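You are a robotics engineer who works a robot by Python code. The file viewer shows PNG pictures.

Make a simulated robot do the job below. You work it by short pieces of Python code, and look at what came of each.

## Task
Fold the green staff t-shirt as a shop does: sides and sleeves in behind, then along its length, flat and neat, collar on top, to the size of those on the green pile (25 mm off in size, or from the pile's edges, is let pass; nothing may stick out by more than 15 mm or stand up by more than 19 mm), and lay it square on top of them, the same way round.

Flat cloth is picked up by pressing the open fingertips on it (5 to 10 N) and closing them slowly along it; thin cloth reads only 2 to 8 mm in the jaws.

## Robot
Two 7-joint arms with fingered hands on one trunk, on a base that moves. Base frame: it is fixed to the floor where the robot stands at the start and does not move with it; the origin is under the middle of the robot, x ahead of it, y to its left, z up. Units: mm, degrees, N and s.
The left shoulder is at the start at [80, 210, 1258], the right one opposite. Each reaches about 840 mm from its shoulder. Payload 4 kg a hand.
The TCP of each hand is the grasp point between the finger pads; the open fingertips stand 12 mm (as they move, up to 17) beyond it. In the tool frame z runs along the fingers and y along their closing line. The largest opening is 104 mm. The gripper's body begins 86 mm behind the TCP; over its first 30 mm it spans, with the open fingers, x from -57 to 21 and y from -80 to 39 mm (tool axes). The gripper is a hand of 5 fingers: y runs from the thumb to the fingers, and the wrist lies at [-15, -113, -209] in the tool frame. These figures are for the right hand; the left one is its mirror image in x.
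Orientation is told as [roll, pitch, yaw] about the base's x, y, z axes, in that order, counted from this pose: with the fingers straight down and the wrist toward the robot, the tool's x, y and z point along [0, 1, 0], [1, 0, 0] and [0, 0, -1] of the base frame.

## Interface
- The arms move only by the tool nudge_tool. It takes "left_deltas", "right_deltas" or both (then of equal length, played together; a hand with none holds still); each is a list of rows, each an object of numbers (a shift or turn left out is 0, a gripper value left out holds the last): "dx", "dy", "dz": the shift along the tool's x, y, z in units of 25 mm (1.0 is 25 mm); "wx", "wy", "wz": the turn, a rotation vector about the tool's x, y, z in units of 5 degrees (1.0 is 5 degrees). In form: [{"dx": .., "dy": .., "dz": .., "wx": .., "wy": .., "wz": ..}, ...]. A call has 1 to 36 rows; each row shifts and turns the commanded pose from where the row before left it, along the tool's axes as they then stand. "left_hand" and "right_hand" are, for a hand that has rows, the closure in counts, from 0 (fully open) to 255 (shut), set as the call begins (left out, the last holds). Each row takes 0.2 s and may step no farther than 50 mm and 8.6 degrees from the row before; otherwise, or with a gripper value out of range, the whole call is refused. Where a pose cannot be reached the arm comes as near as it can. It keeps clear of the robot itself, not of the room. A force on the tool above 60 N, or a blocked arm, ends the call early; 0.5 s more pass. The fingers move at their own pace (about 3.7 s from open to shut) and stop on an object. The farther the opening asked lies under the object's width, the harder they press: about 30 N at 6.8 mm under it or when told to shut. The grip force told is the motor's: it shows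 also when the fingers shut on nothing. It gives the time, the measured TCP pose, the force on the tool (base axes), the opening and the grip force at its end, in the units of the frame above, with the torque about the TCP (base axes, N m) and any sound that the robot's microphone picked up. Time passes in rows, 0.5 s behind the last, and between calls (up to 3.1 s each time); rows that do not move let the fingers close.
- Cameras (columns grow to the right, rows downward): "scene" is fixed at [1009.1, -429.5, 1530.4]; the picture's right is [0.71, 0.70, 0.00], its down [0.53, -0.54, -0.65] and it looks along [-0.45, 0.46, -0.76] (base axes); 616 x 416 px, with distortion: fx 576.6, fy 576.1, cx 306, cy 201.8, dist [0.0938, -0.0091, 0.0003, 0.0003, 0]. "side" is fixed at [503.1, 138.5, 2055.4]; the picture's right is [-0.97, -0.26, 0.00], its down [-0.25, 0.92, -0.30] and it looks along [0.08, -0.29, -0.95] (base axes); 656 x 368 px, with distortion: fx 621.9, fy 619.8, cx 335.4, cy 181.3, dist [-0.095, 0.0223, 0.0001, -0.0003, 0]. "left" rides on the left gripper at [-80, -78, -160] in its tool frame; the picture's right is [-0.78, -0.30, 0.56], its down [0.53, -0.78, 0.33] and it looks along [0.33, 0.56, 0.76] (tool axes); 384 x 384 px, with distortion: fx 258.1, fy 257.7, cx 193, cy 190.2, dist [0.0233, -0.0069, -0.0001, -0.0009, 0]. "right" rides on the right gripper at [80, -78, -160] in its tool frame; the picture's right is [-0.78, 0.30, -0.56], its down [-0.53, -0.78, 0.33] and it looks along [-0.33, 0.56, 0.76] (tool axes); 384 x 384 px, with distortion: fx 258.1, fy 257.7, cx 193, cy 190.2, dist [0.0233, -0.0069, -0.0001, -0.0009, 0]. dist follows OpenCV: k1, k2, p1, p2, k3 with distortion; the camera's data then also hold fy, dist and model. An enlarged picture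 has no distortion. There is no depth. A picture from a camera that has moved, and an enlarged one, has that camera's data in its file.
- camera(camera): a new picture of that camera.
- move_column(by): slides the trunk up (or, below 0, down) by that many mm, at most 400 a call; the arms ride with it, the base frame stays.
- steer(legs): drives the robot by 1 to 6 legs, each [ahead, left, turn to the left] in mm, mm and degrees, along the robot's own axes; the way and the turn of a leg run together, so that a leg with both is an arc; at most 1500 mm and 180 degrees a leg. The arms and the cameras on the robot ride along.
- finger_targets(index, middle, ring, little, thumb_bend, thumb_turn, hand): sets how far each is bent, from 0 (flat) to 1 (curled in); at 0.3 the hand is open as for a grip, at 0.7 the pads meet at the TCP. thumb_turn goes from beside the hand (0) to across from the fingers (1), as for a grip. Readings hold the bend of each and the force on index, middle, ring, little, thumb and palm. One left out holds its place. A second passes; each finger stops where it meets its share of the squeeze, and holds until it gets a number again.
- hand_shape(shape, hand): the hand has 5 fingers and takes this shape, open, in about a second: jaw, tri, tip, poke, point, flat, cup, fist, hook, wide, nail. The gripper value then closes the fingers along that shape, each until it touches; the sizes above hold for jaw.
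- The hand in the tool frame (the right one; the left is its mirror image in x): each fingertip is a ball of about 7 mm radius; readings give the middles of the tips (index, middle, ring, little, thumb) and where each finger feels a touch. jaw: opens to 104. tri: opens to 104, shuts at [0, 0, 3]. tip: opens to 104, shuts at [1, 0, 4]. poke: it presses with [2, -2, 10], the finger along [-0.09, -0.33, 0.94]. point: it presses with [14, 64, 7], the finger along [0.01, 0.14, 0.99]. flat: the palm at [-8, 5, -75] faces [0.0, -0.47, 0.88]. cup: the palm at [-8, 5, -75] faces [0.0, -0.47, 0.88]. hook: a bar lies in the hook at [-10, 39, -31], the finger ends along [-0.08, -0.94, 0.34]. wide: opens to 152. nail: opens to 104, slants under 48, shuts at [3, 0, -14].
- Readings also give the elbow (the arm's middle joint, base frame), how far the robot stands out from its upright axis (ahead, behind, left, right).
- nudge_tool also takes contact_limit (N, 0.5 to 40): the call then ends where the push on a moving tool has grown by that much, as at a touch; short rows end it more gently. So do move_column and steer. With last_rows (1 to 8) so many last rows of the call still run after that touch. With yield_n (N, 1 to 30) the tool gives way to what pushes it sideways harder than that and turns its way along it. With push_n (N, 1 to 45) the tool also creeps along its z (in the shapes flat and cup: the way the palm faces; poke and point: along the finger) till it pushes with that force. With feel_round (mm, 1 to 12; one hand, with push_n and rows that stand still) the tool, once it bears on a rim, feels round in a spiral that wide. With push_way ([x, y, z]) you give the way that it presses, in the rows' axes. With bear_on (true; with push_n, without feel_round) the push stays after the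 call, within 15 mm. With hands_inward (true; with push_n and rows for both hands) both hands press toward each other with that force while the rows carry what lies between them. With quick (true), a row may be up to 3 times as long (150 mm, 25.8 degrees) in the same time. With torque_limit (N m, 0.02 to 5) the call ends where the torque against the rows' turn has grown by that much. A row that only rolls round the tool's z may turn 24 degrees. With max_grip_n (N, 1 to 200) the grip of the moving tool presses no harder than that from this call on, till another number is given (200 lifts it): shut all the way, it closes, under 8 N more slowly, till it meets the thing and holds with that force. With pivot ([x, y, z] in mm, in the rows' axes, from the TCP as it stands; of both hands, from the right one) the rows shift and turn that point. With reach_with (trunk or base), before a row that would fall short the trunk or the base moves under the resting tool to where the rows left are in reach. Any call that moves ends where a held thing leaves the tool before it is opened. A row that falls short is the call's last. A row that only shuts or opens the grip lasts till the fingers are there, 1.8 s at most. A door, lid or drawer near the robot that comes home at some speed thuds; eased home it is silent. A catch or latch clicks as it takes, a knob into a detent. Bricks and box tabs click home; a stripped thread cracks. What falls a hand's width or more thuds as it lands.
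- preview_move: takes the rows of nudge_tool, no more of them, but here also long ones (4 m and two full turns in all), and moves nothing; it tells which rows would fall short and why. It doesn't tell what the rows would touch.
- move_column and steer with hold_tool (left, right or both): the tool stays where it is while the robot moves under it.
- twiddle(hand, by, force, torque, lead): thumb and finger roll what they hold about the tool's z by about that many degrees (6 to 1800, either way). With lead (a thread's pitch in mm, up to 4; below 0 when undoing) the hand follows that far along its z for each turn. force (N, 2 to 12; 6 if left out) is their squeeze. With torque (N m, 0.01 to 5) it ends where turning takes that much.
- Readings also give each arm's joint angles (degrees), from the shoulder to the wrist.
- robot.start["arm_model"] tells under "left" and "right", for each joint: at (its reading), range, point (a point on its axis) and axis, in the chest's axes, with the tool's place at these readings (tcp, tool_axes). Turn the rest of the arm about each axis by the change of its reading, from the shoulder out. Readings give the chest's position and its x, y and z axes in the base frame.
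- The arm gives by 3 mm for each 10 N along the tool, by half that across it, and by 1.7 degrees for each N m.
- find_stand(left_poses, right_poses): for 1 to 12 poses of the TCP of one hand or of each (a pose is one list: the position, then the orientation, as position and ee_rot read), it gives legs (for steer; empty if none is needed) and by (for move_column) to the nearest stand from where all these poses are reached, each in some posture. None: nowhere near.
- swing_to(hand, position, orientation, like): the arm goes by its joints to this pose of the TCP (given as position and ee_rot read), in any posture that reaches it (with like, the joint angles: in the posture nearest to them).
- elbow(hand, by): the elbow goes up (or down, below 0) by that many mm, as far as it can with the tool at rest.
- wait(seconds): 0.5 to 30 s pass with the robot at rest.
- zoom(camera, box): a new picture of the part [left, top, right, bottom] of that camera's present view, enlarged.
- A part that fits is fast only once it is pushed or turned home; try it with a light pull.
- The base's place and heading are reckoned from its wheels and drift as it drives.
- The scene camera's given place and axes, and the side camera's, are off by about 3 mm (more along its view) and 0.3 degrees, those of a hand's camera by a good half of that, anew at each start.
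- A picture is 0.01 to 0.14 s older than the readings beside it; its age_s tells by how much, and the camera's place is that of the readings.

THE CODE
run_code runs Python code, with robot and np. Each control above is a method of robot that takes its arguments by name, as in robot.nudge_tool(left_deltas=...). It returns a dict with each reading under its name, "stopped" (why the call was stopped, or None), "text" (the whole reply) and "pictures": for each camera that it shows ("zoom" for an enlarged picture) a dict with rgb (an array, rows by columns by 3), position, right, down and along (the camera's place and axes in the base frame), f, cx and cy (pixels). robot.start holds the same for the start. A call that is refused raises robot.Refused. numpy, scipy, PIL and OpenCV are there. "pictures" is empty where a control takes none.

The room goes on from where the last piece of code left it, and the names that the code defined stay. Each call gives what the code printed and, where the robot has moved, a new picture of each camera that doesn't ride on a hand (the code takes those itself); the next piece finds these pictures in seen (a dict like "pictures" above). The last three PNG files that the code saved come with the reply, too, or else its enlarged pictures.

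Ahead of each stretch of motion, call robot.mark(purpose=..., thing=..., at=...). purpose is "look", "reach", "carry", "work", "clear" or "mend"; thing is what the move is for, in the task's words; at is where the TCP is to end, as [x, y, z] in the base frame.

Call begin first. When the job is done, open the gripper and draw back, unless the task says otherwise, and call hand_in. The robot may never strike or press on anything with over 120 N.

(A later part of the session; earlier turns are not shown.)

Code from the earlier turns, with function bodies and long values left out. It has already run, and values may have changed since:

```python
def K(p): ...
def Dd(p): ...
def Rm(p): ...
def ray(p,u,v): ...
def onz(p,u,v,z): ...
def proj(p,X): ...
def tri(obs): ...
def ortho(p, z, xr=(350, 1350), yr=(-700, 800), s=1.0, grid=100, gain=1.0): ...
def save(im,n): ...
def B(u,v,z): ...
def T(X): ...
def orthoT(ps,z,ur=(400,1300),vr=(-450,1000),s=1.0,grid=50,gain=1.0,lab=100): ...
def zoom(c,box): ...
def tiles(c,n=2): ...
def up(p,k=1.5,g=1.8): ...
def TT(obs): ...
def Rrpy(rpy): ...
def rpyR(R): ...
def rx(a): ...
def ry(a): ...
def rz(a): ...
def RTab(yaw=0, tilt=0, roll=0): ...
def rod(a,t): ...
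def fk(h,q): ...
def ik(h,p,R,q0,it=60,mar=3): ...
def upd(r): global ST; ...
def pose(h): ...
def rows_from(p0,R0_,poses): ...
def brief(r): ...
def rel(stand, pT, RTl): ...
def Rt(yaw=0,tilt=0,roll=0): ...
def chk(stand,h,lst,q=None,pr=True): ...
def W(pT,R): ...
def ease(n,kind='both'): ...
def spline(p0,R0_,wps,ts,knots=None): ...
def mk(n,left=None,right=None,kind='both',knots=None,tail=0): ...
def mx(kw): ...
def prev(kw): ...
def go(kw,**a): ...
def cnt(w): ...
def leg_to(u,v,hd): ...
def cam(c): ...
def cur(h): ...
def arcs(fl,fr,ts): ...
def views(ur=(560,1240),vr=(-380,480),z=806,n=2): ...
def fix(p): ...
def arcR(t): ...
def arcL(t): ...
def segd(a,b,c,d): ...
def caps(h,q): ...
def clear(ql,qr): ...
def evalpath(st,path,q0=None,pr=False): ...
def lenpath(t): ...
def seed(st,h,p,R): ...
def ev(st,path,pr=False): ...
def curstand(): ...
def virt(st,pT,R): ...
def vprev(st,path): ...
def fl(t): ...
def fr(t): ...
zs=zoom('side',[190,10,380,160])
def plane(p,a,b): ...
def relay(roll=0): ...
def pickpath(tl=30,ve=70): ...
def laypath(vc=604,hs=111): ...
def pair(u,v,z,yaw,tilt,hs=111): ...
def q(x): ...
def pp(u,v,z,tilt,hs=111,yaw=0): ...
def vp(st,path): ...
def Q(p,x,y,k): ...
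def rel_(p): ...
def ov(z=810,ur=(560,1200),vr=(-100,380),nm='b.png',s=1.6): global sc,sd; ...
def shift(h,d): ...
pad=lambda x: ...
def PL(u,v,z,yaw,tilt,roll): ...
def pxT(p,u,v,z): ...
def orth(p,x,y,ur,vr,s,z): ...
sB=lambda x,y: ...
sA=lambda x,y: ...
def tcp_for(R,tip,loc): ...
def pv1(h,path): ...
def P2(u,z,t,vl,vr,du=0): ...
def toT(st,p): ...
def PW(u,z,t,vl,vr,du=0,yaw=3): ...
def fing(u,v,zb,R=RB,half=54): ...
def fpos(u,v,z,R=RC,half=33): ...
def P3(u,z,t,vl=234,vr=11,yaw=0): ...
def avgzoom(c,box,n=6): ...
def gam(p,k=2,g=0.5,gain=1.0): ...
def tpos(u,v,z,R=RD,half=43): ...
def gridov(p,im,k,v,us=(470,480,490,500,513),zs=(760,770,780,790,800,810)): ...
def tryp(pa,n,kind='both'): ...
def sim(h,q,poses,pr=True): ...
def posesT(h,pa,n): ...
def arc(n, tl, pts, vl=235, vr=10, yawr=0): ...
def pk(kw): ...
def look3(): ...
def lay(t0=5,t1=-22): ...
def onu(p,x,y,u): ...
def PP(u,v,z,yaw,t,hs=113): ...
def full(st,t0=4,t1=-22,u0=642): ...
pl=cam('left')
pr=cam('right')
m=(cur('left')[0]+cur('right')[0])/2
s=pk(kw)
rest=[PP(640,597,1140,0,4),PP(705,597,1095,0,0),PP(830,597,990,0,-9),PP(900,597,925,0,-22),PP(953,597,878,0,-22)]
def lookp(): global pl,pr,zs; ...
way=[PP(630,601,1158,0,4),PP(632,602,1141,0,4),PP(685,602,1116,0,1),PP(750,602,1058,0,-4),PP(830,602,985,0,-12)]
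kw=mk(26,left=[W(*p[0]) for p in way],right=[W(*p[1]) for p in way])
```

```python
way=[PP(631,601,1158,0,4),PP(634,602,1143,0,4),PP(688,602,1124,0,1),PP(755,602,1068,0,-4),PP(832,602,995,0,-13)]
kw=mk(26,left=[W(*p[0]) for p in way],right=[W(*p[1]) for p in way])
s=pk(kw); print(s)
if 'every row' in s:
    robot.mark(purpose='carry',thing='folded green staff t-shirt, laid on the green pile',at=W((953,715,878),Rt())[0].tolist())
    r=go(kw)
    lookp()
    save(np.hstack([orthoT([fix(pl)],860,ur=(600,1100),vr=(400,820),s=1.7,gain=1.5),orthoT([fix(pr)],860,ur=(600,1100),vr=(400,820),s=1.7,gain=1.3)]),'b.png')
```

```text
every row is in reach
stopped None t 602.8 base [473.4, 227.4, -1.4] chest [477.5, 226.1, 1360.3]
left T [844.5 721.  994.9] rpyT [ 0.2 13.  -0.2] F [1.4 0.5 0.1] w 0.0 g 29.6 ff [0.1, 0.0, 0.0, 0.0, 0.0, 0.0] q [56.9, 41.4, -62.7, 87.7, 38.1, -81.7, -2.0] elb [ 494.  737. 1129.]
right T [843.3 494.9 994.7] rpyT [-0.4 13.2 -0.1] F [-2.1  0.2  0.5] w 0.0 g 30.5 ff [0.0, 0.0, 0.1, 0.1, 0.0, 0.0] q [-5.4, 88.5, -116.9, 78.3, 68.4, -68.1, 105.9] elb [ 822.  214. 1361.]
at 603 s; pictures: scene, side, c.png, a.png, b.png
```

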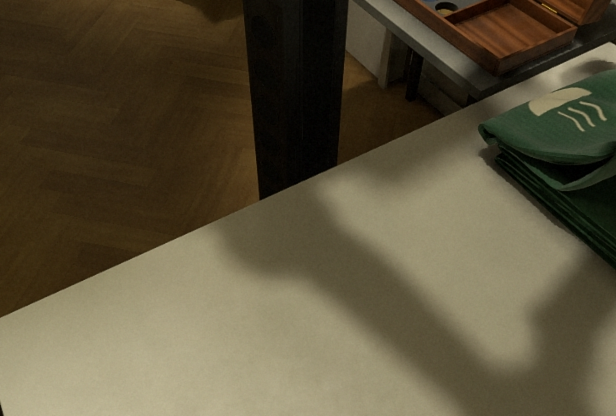

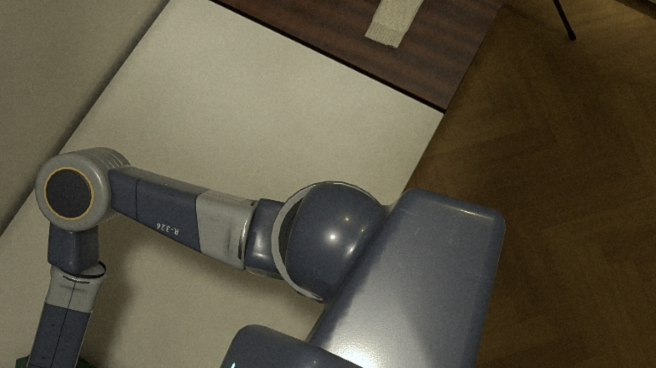

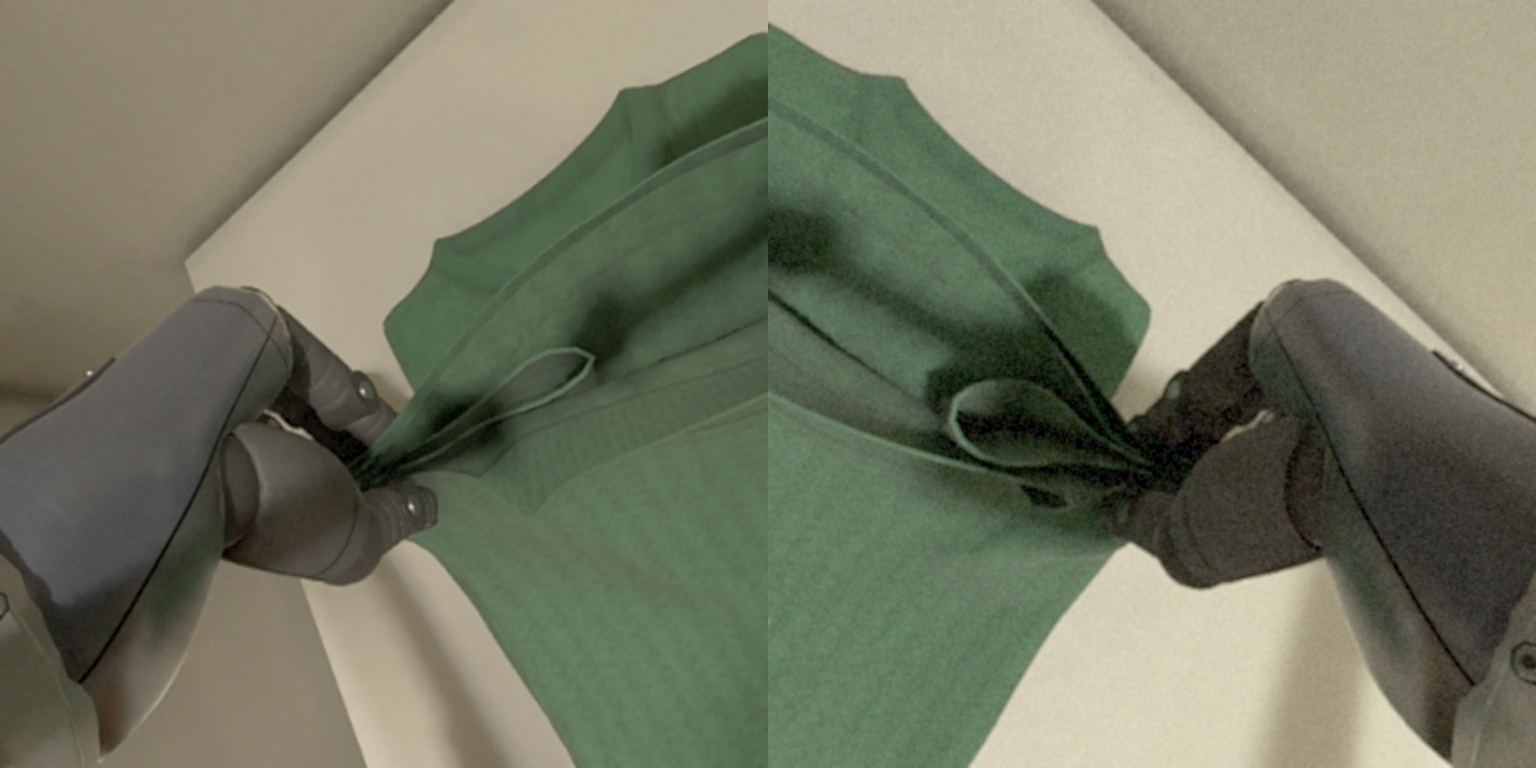

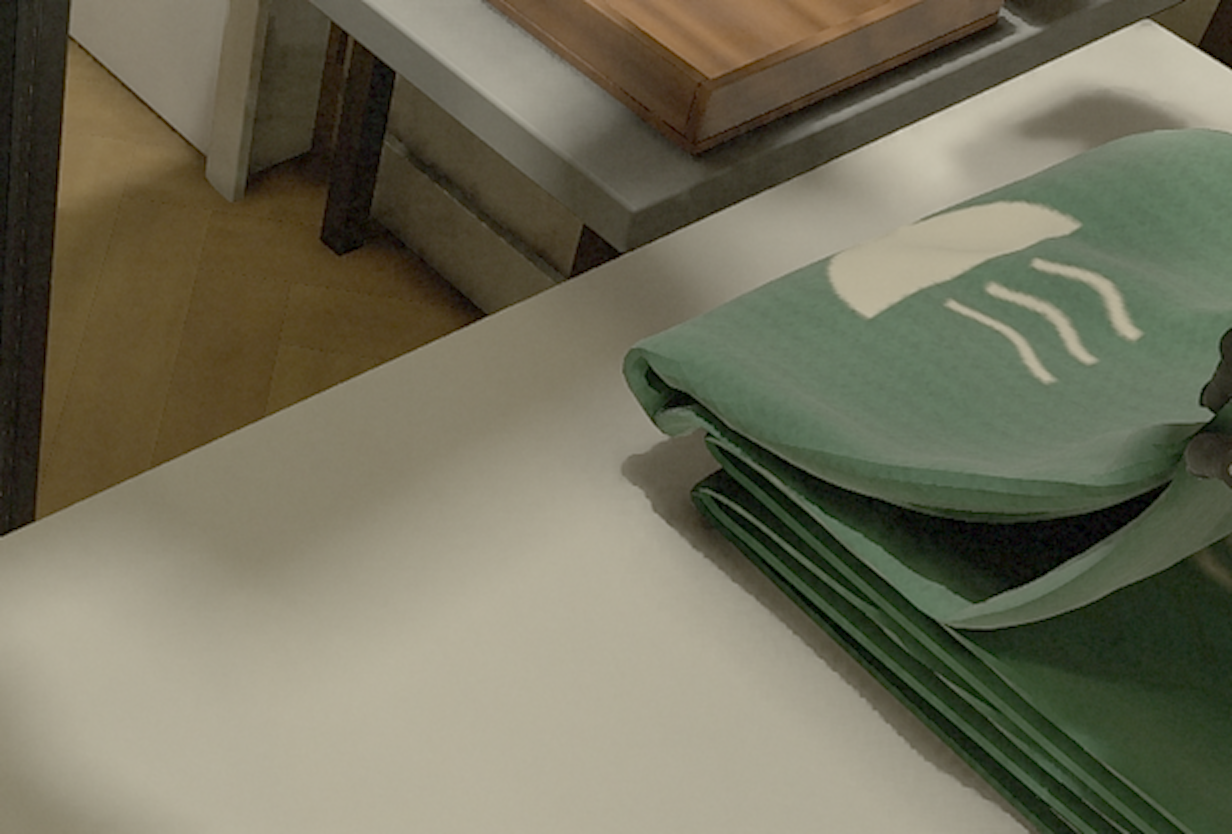

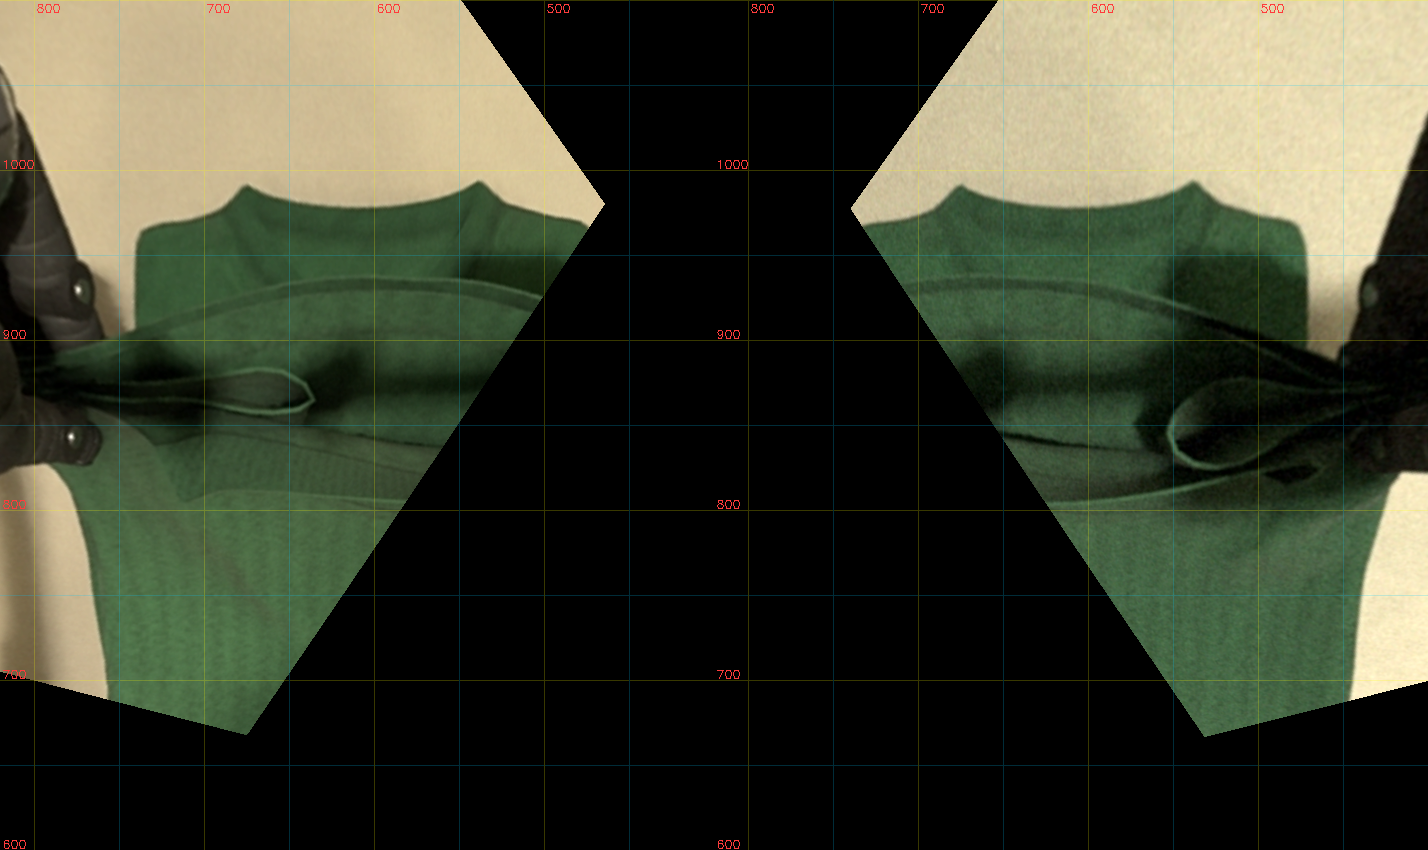

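```python
way=[PP(888,603,952,0,-20),PP(926,603,924,0,-25)]
kw=mk(12,left=[W(*p[0]) for p in way],right=[W(*p[1]) for p in way])
s=pk(kw); print(s)
if 'every row' in s:
    r=go(kw)
    lookp()
    zs2=avgzoom('scene',(470,80,616,290),4)
    save(np.hstack([orthoT([fix(pl)],860,ur=(600,1100),vr=(400,820),s=1.3,gain=1.5),orthoT([fix(pr)],860,ur=(600,1100),vr=(400,820),s=1.3,gain=1.3),orthoT([zs2],860,ur=(600,1100),vr=(400,820),s=1.3,gain=2.3)]),'b.png')
```

```text
every row is in reach
stopped None t 606.1 base [473.4, 227.4, -1.4] chest [478.1, 225.9, 1361.2]
left T [936.8 722.1 924.5] rpyT [-0.  24.8  0.1] F [ 1.3 -0.1  0.6] w 0.0 g 30.3 ff [0.1, 0.0, 0.0, 0.0, 0.0, 0.0] q [27.3, 56.1, -56.5, 41.4, 45.3, -71.0, -5.9] elb [ 618.  719. 1185.]
right T [936.8 496.5 923.8] rpyT [ 0.3 24.7  0.3] F [-2.4 -0.3  0.4] w 0.0 g 30.1 ff [0.1, 0.1, 0.0, 0.0, 0.0, 0.0] q [-8.8, 74.5, -109.3, 39.6, 82.2, -60.2, 67.8] elb [ 808.  227. 1288.]
at 607 s; pictures: scene, side, c.png, a.png, b.png
```

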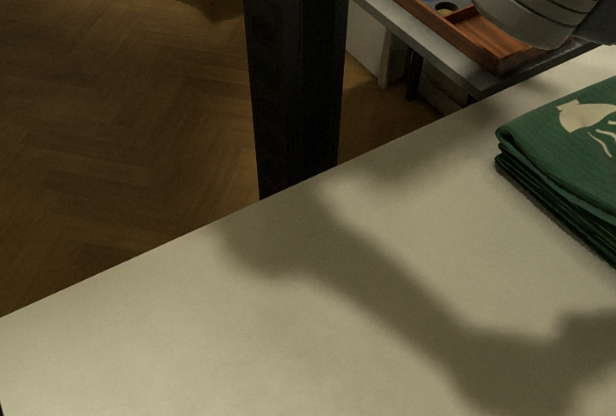

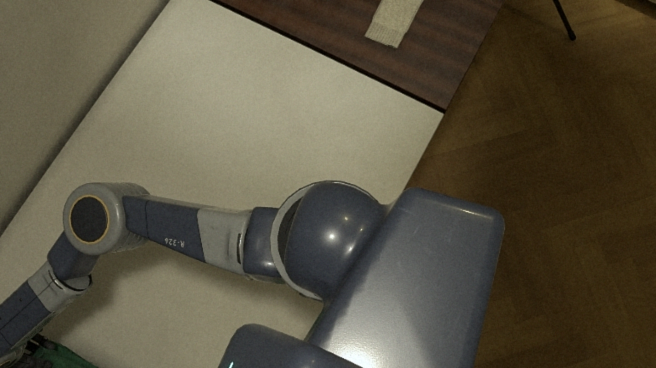

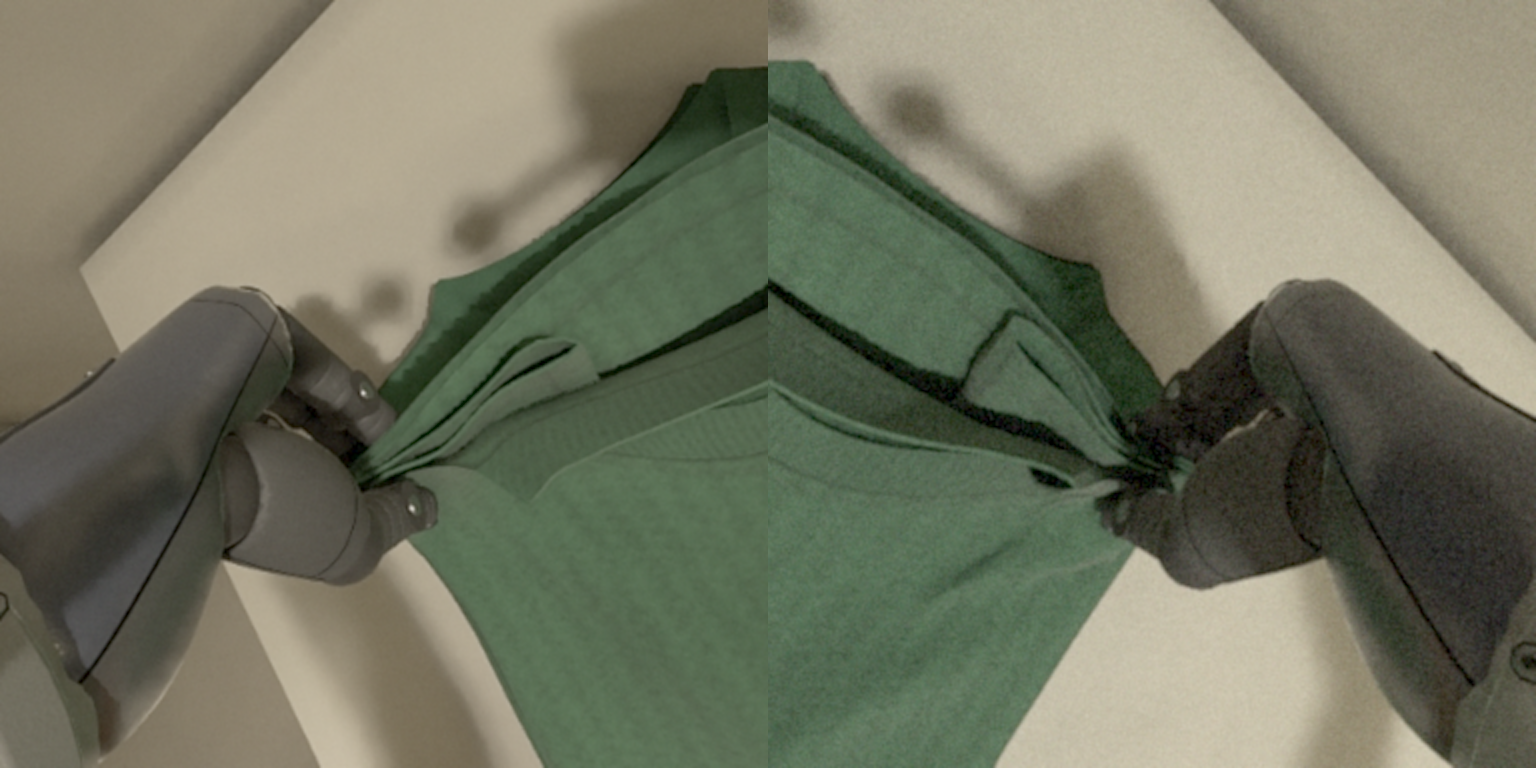

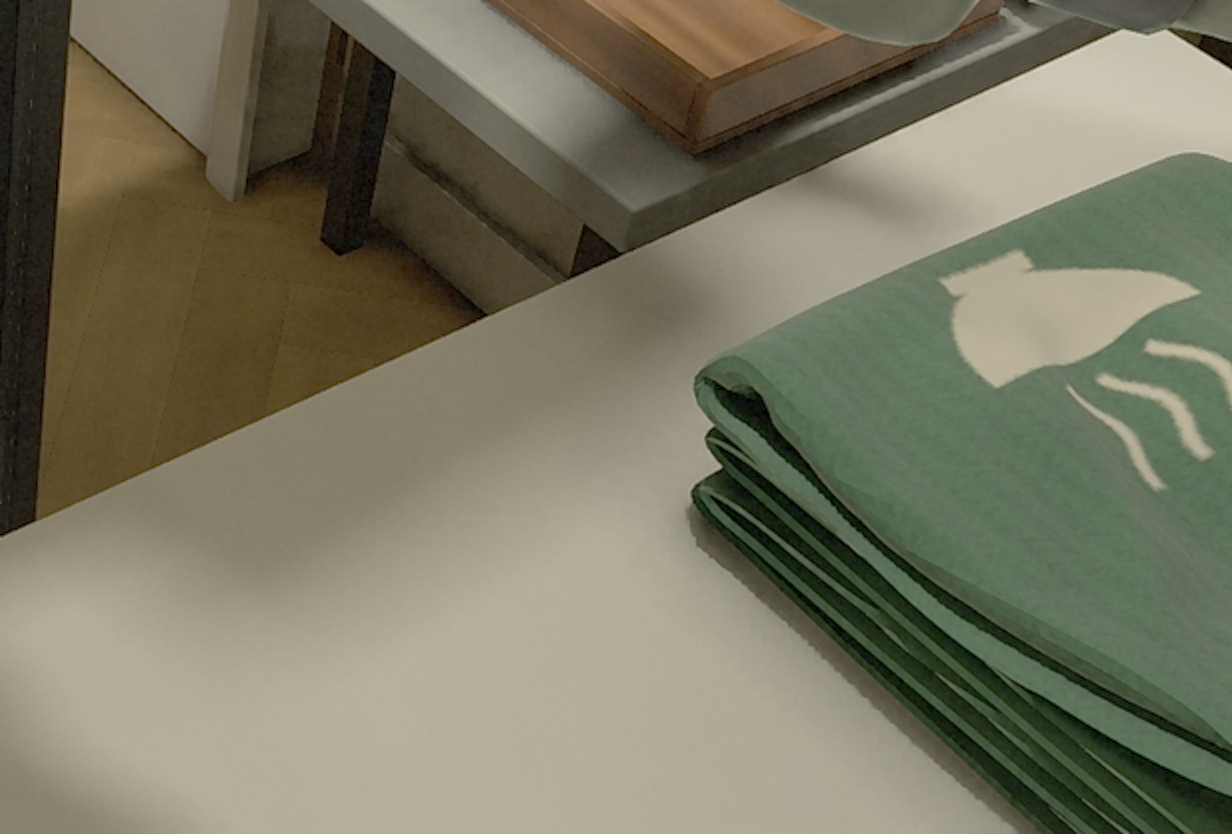

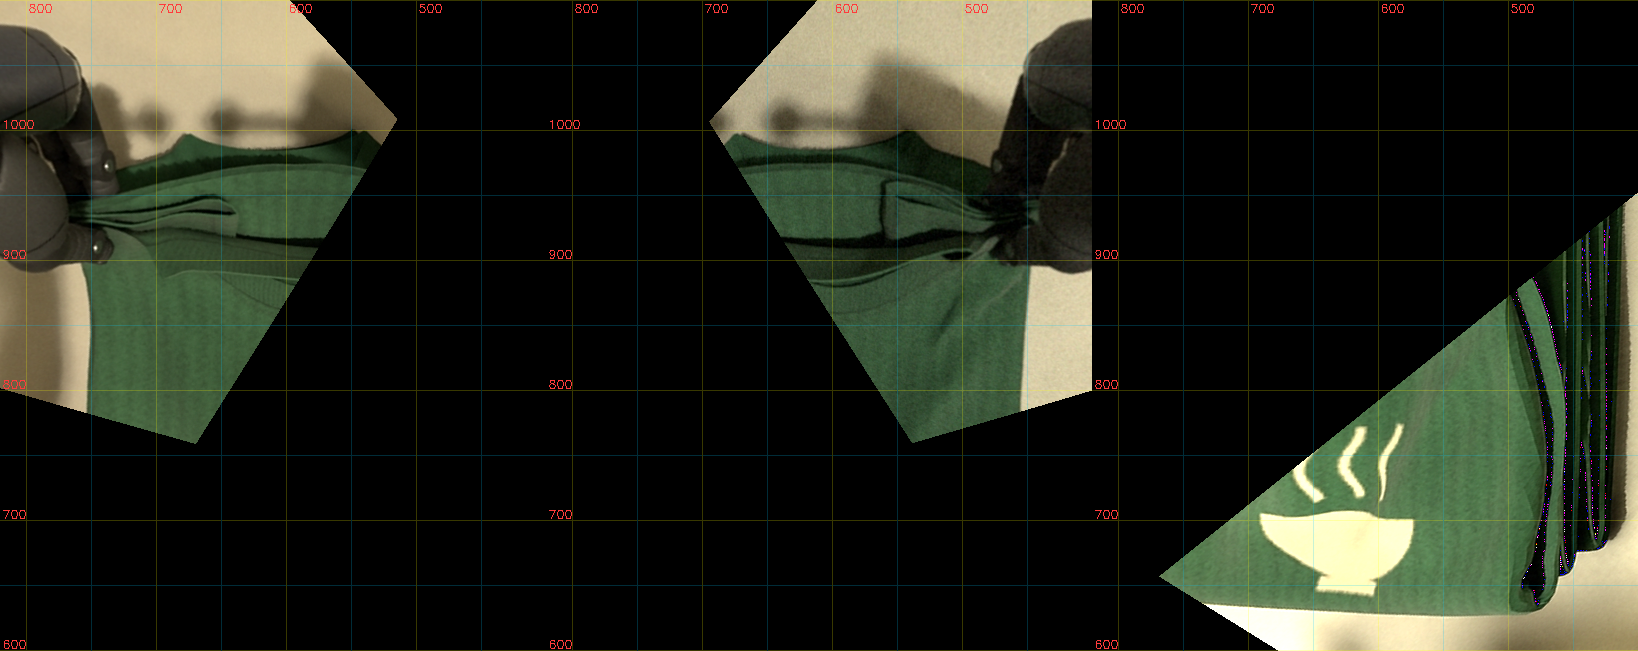

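```python
print([np.round(T(onz(zs,(695+.5)/2-.5,(385+.5)/2-.5,zz))).tolist() for zz in (860,867,874)])
way=[PP(936,604,918,0,-26),PP(941,604,895,0,-27),PP(942,604,877,0,-27)]
kw=mk(10,left=[W(*p[0]) for p in way],right=[W(*p[1]) for p in way],tail=2)
s=pk(kw); print(s)
def lookq(z=865):
    global zs2
    lookp()
    zs2=avgzoom('scene',(470,80,616,290),4); zs2['rgb']=zs2['rgb'].astype(np.uint8)
    save(np.hstack([orthoT([fix(pl)],z,ur=(600,1100),vr=(400,820),s=1.3,gain=1.5),orthoT([fix(pr)],z,ur=(600,1100),vr=(400,820),s=1.3,gain=1.3),orthoT([zs2],z,ur=(600,1100),vr=(400,820),s=1.3,gain=2.3)]),'b.png')
if 'every row' in s:
    r=go(kw); lookq()
```

```text
[[636.0, 472.0, 860.0], [640.0, 465.0, 867.0], [645.0, 458.0, 874.0]]
every row is in reach
stopped None t 609.6 base [473.4, 227.4, -1.4] chest [477.1, 225.2, 1361.3]
left T [954.7 721.3 879.2] rpyT [-0.3 27.1 -0. ] F [3.  0.2 8.1] w 0.0 g 30.3 ff [0.1, 0.0, 0.1, 0.0, 0.0, 0.0] q [14.4, 61.0, -52.1, 14.9, 49.9, -61.1, -15.2] elb [ 664.  680. 1205.]
right T [953.7 497.4 879.4] rpyT [ 0.2 27.2 -0.2] F [-0.9  0.1  4.3] w 0.0 g 29.9 ff [0.1, 0.1, 0.1, 0.0, 0.1, 0.1] q [-18.7, 67.1, -102.5, 15.6, 87.1, -58.1, 52.1] elb [ 778.  266. 1249.]
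at 610 s; pictures: scene, side, c.png, a.png, b.png
```

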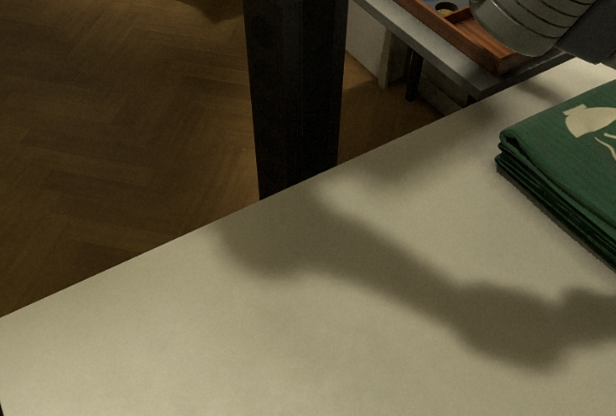

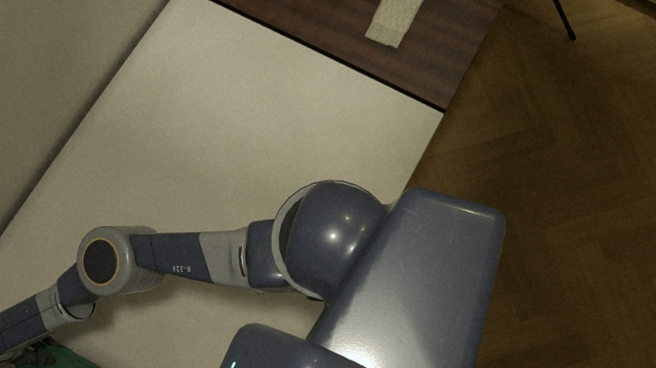

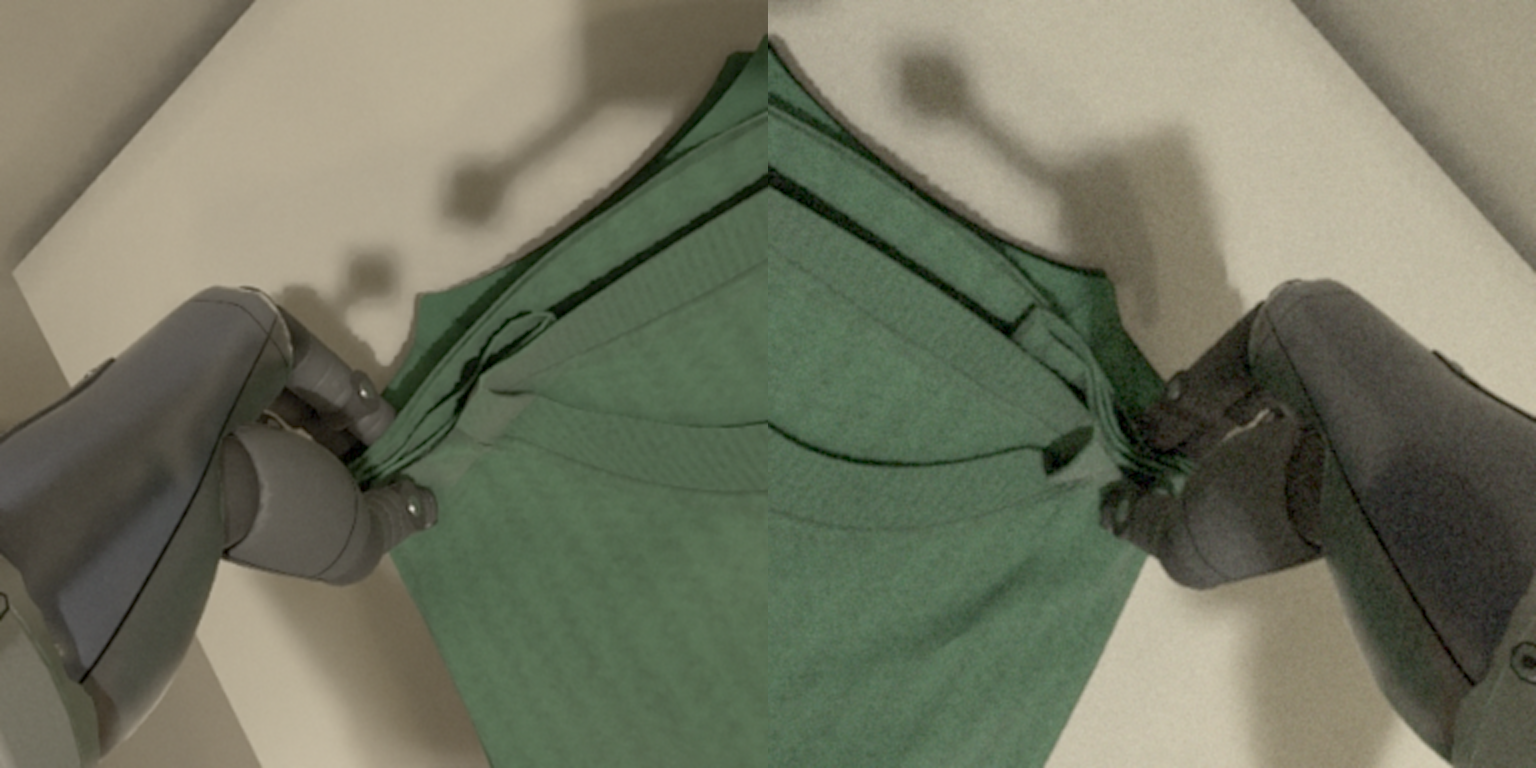

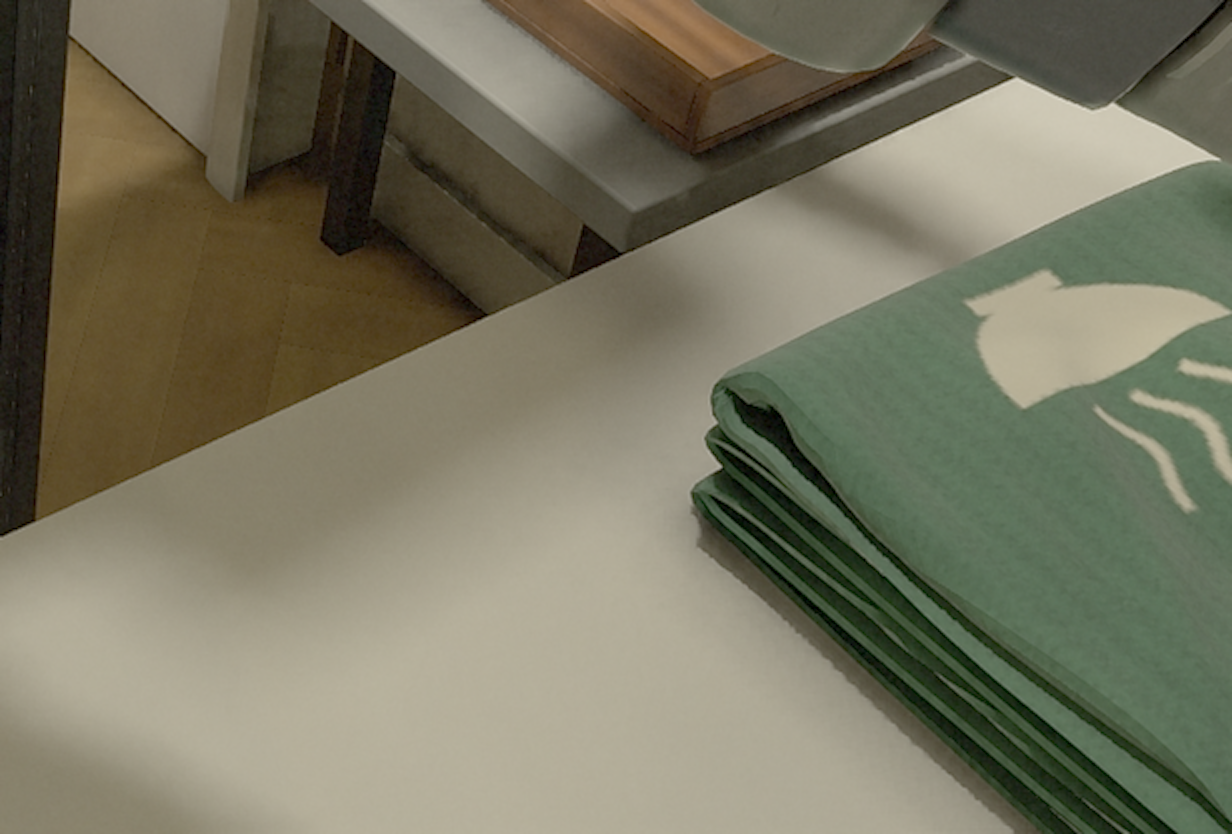

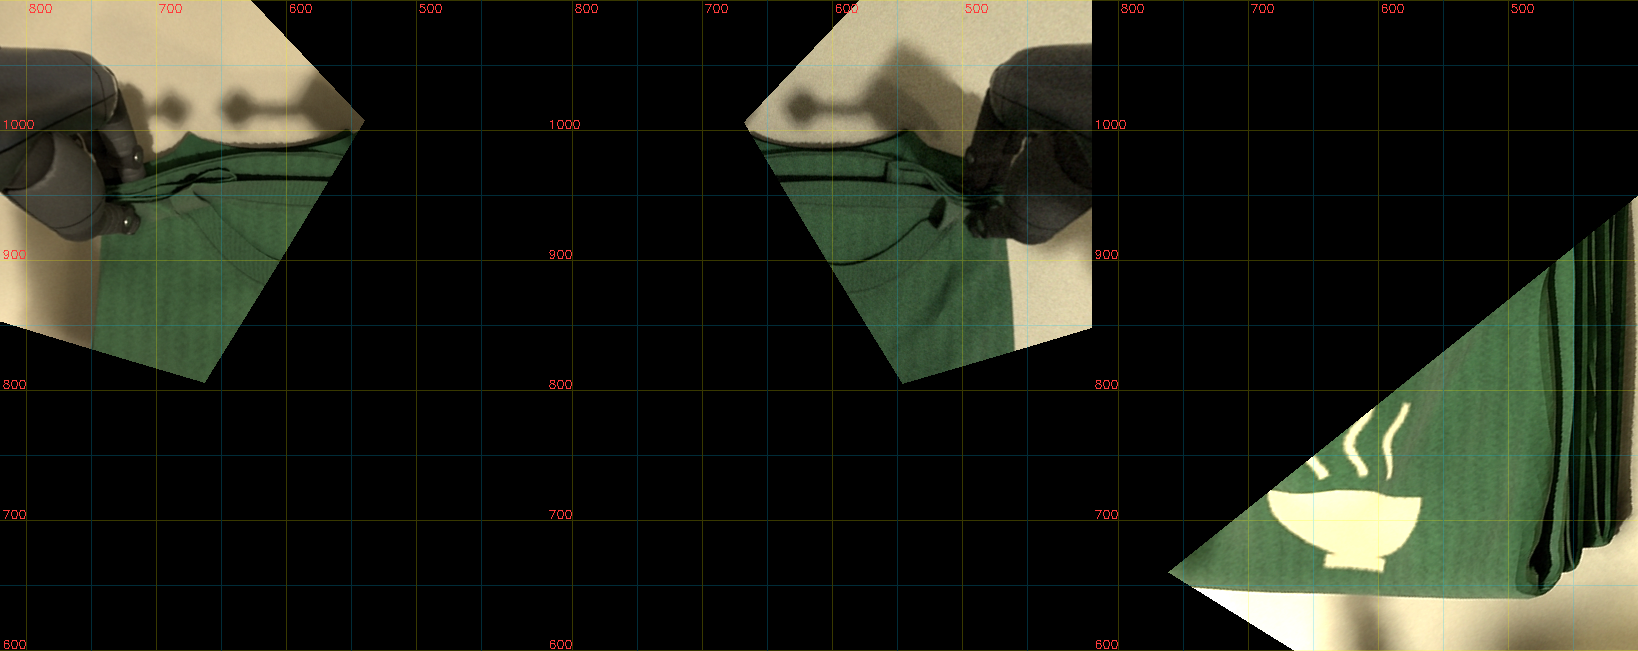

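```python
def relrows(h,n1=9,n2=8):
    p,R=cur(h); th=p+R@np.array([0,-8,3]); poses=[]
    for i in range(1,n1+1):
        f=i/n1; Rr=Rt(0,-27+17*f); half=8+25*min(1,f*1.02)
        t=th+np.array([2*f,0,5*f]); poses.append((t-Rr@np.array([0,-half,3]),Rr))
    p1=poses[-1][0]
    for f in ease(n2,'both'):
        poses.append((p1+np.array([14*np.sin(f*np.pi/2),0,55*f]),Rt(0,-10+4*f)))
    print(h,np.round([q[0] for q in poses[::4]]).tolist())
    return rows_from(*pose(h),[W(*q) for q in poses]),poses[-1]
(rl,el),(rr,er)=relrows('left'),relrows('right')
kw=dict(left_deltas=rl,right_deltas=rr); s=pk(kw); print(s)
if 'every row' in s:
    robot.mark(purpose='clear',thing='folded green staff t-shirt on the green pile',at=W(*el)[0].tolist())
    r=go(kw,left_hand=cnt(50),right_hand=cnt(50)); lookq()
```

```text
left [[946.0, 715.0, 879.0], [958.0, 715.0, 879.0], [970.0, 715.0, 882.0], [980.0, 715.0, 910.0], [984.0, 715.0, 937.0]]
right [[945.0, 491.0, 879.0], [957.0, 491.0, 879.0], [969.0, 491.0, 883.0], [979.0, 491.0, 910.0], [983.0, 491.0, 938.0]]
every row is in reach
stopped None t 614.0 base [473.4, 227.4, -1.4] chest [478.2, 225.9, 1359.7]
left T [993.1 722.5 934.9] rpyT [ 0.3  6.1 -0. ] F [ 1.   0.9 -0.7] w 48.5 g 0.0 ff [0.0, 0.1, 0.0, 0.0, 0.1, 0.0] q [30.7, 52.1, -55.2, 47.8, 43.4, -54.4, -6.4] elb [ 598.  720. 1166.]
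right T [992.9 497.5 935.6] rpyT [-0.6  6.1  0.2] F [-0.5 -0.7 -1.1] w 49.6 g 0.0 ff [0.0, 0.0, 0.1, 0.0, 0.0, 0.1] q [-10.3, 78.4, -120.5, 43.8, 68.3, -53.0, 85.6] elb [ 810.  238. 1309.]
at 614 s; pictures: scene, side, c.png, a.png, b.png
```

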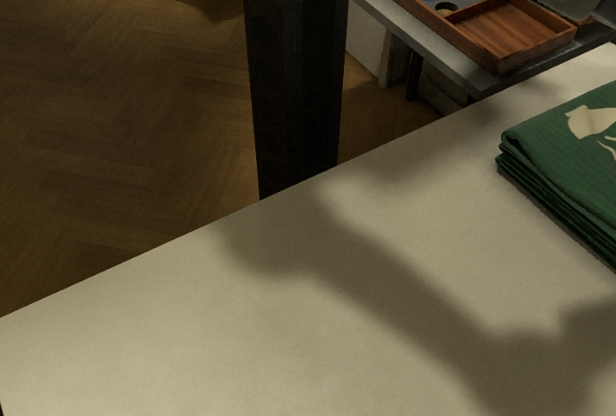

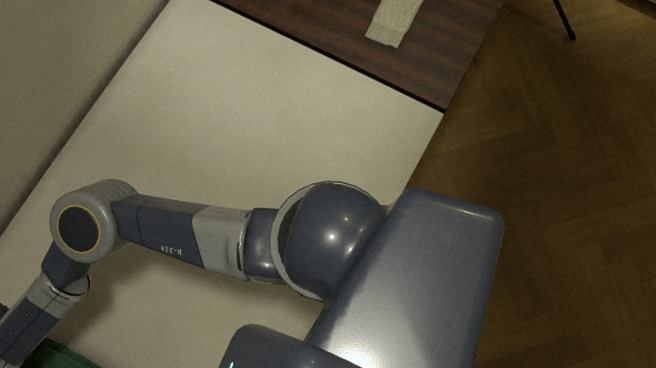

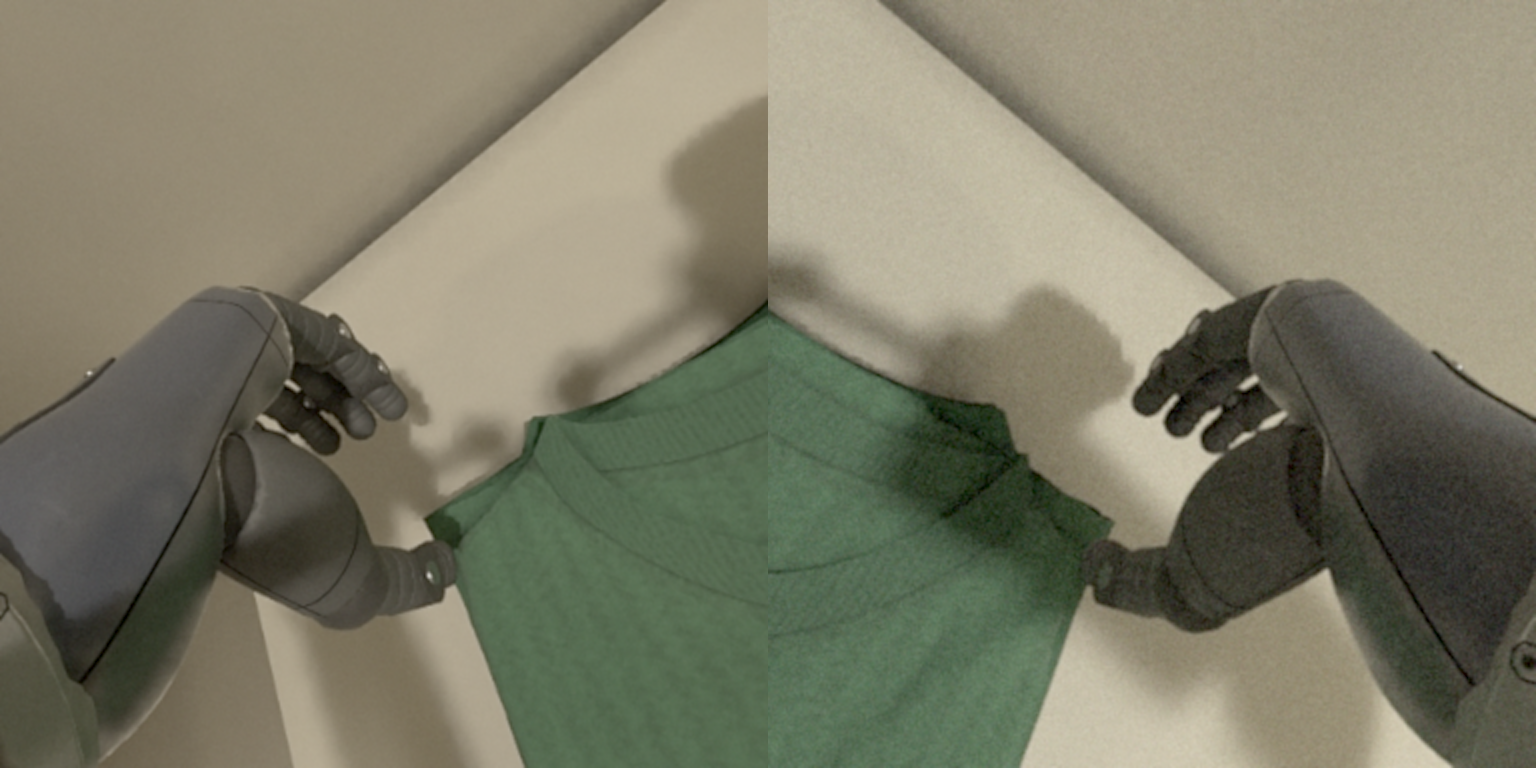

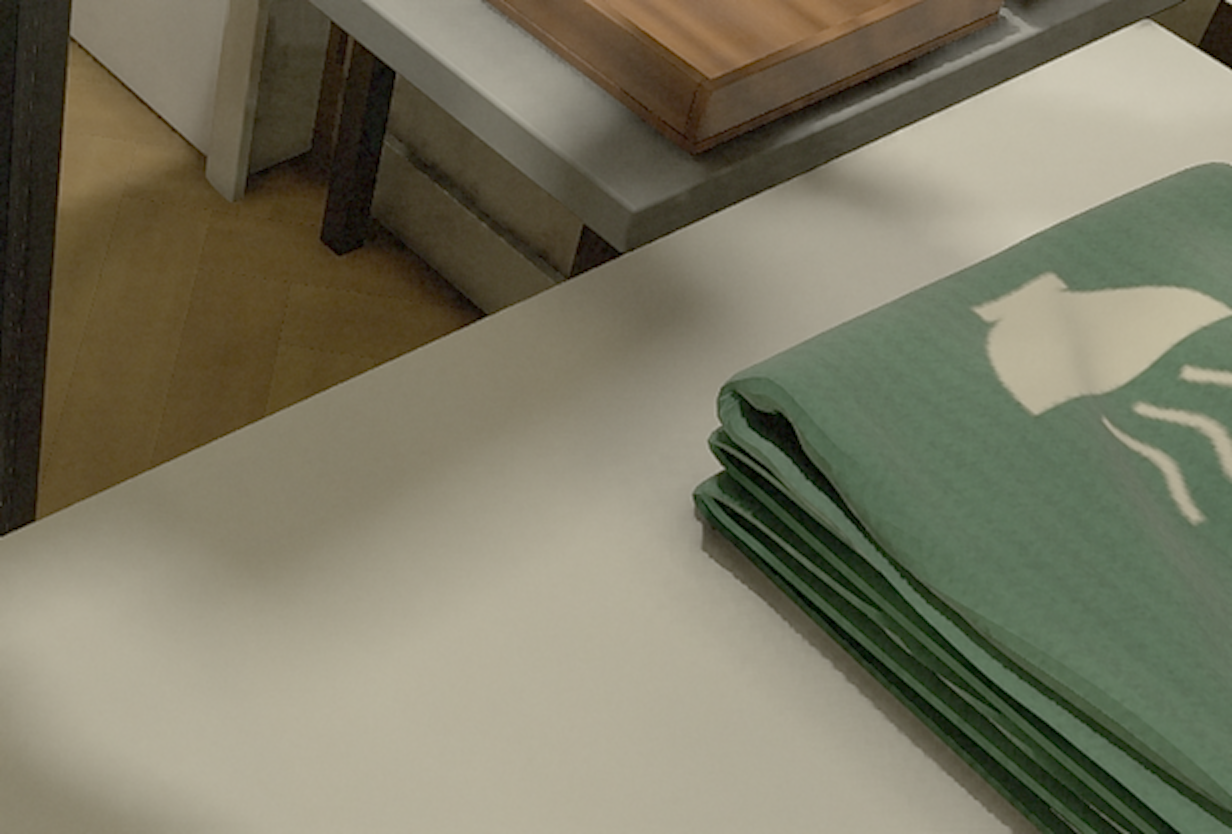

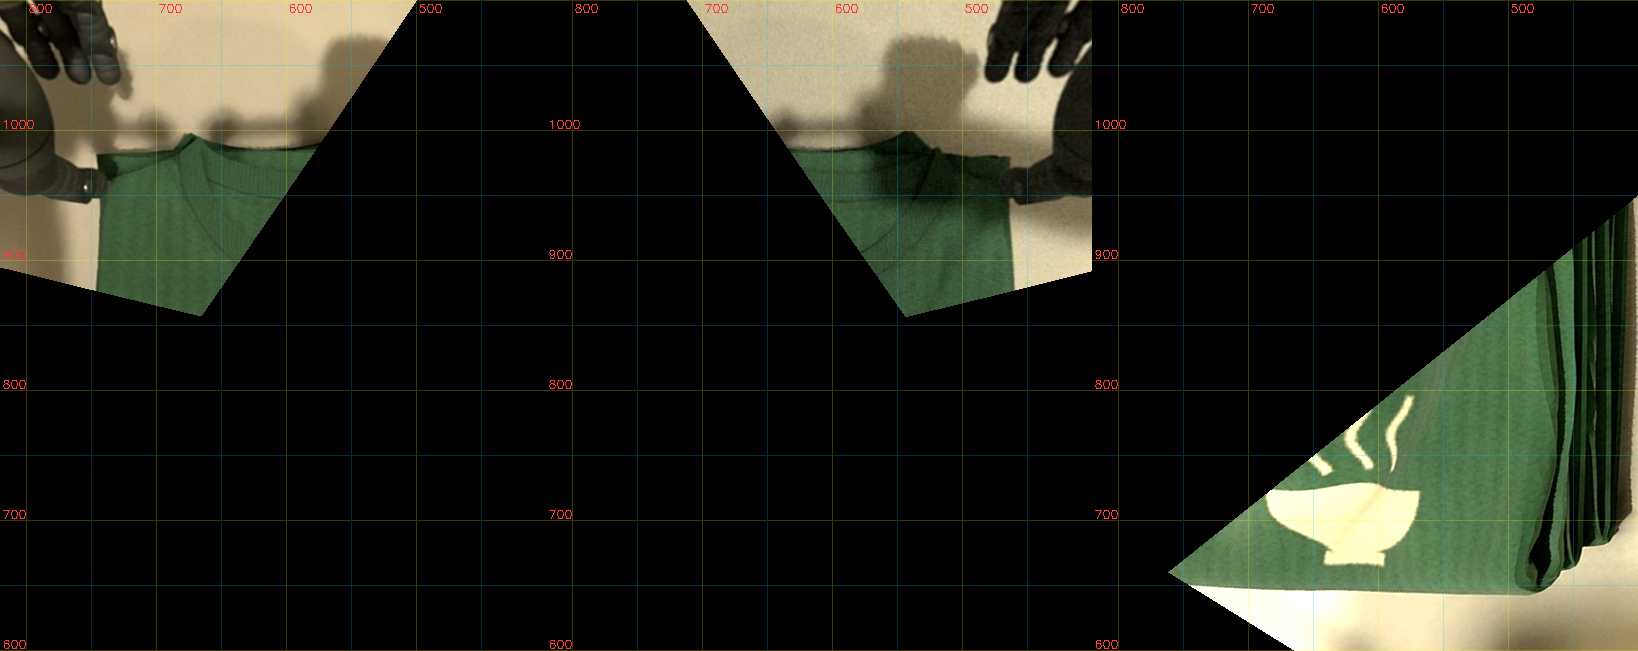

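```python
def avgtiles(c,boxes,n=4):
    out=[]
    for b in boxes:
        p=avgzoom(c,b,n); p['rgb']=np.clip(p['rgb'],0,255).astype(np.uint8); out.append(fix(p) if c in('left','right') else p)
    return out
A_l=avgtiles('left',[(200,130,384,314),(200,230,384,384)]); A_r=avgtiles('right',[(0,130,184,314),(0,230,184,384)])
def og(ps,z,ur,vr,s,g=0.6,grid=25,lab=50,gain=1.0):
    ps=[dict(p,rgb=(255*np.clip(gain*(np.asarray(p['rgb'],float)/255)**g,0,1)).astype(np.uint8)) for p in ps]
    return orthoT(ps,z,ur=ur,vr=vr,s=s,grid=grid,lab=lab)
save(np.vstack([og(A_l,864,(880,1020),(440,770),4),og(A_r,864,(880,1020),(440,770),4)]),'a.png')
```

```text
at 614 s; pictures: a.png
```

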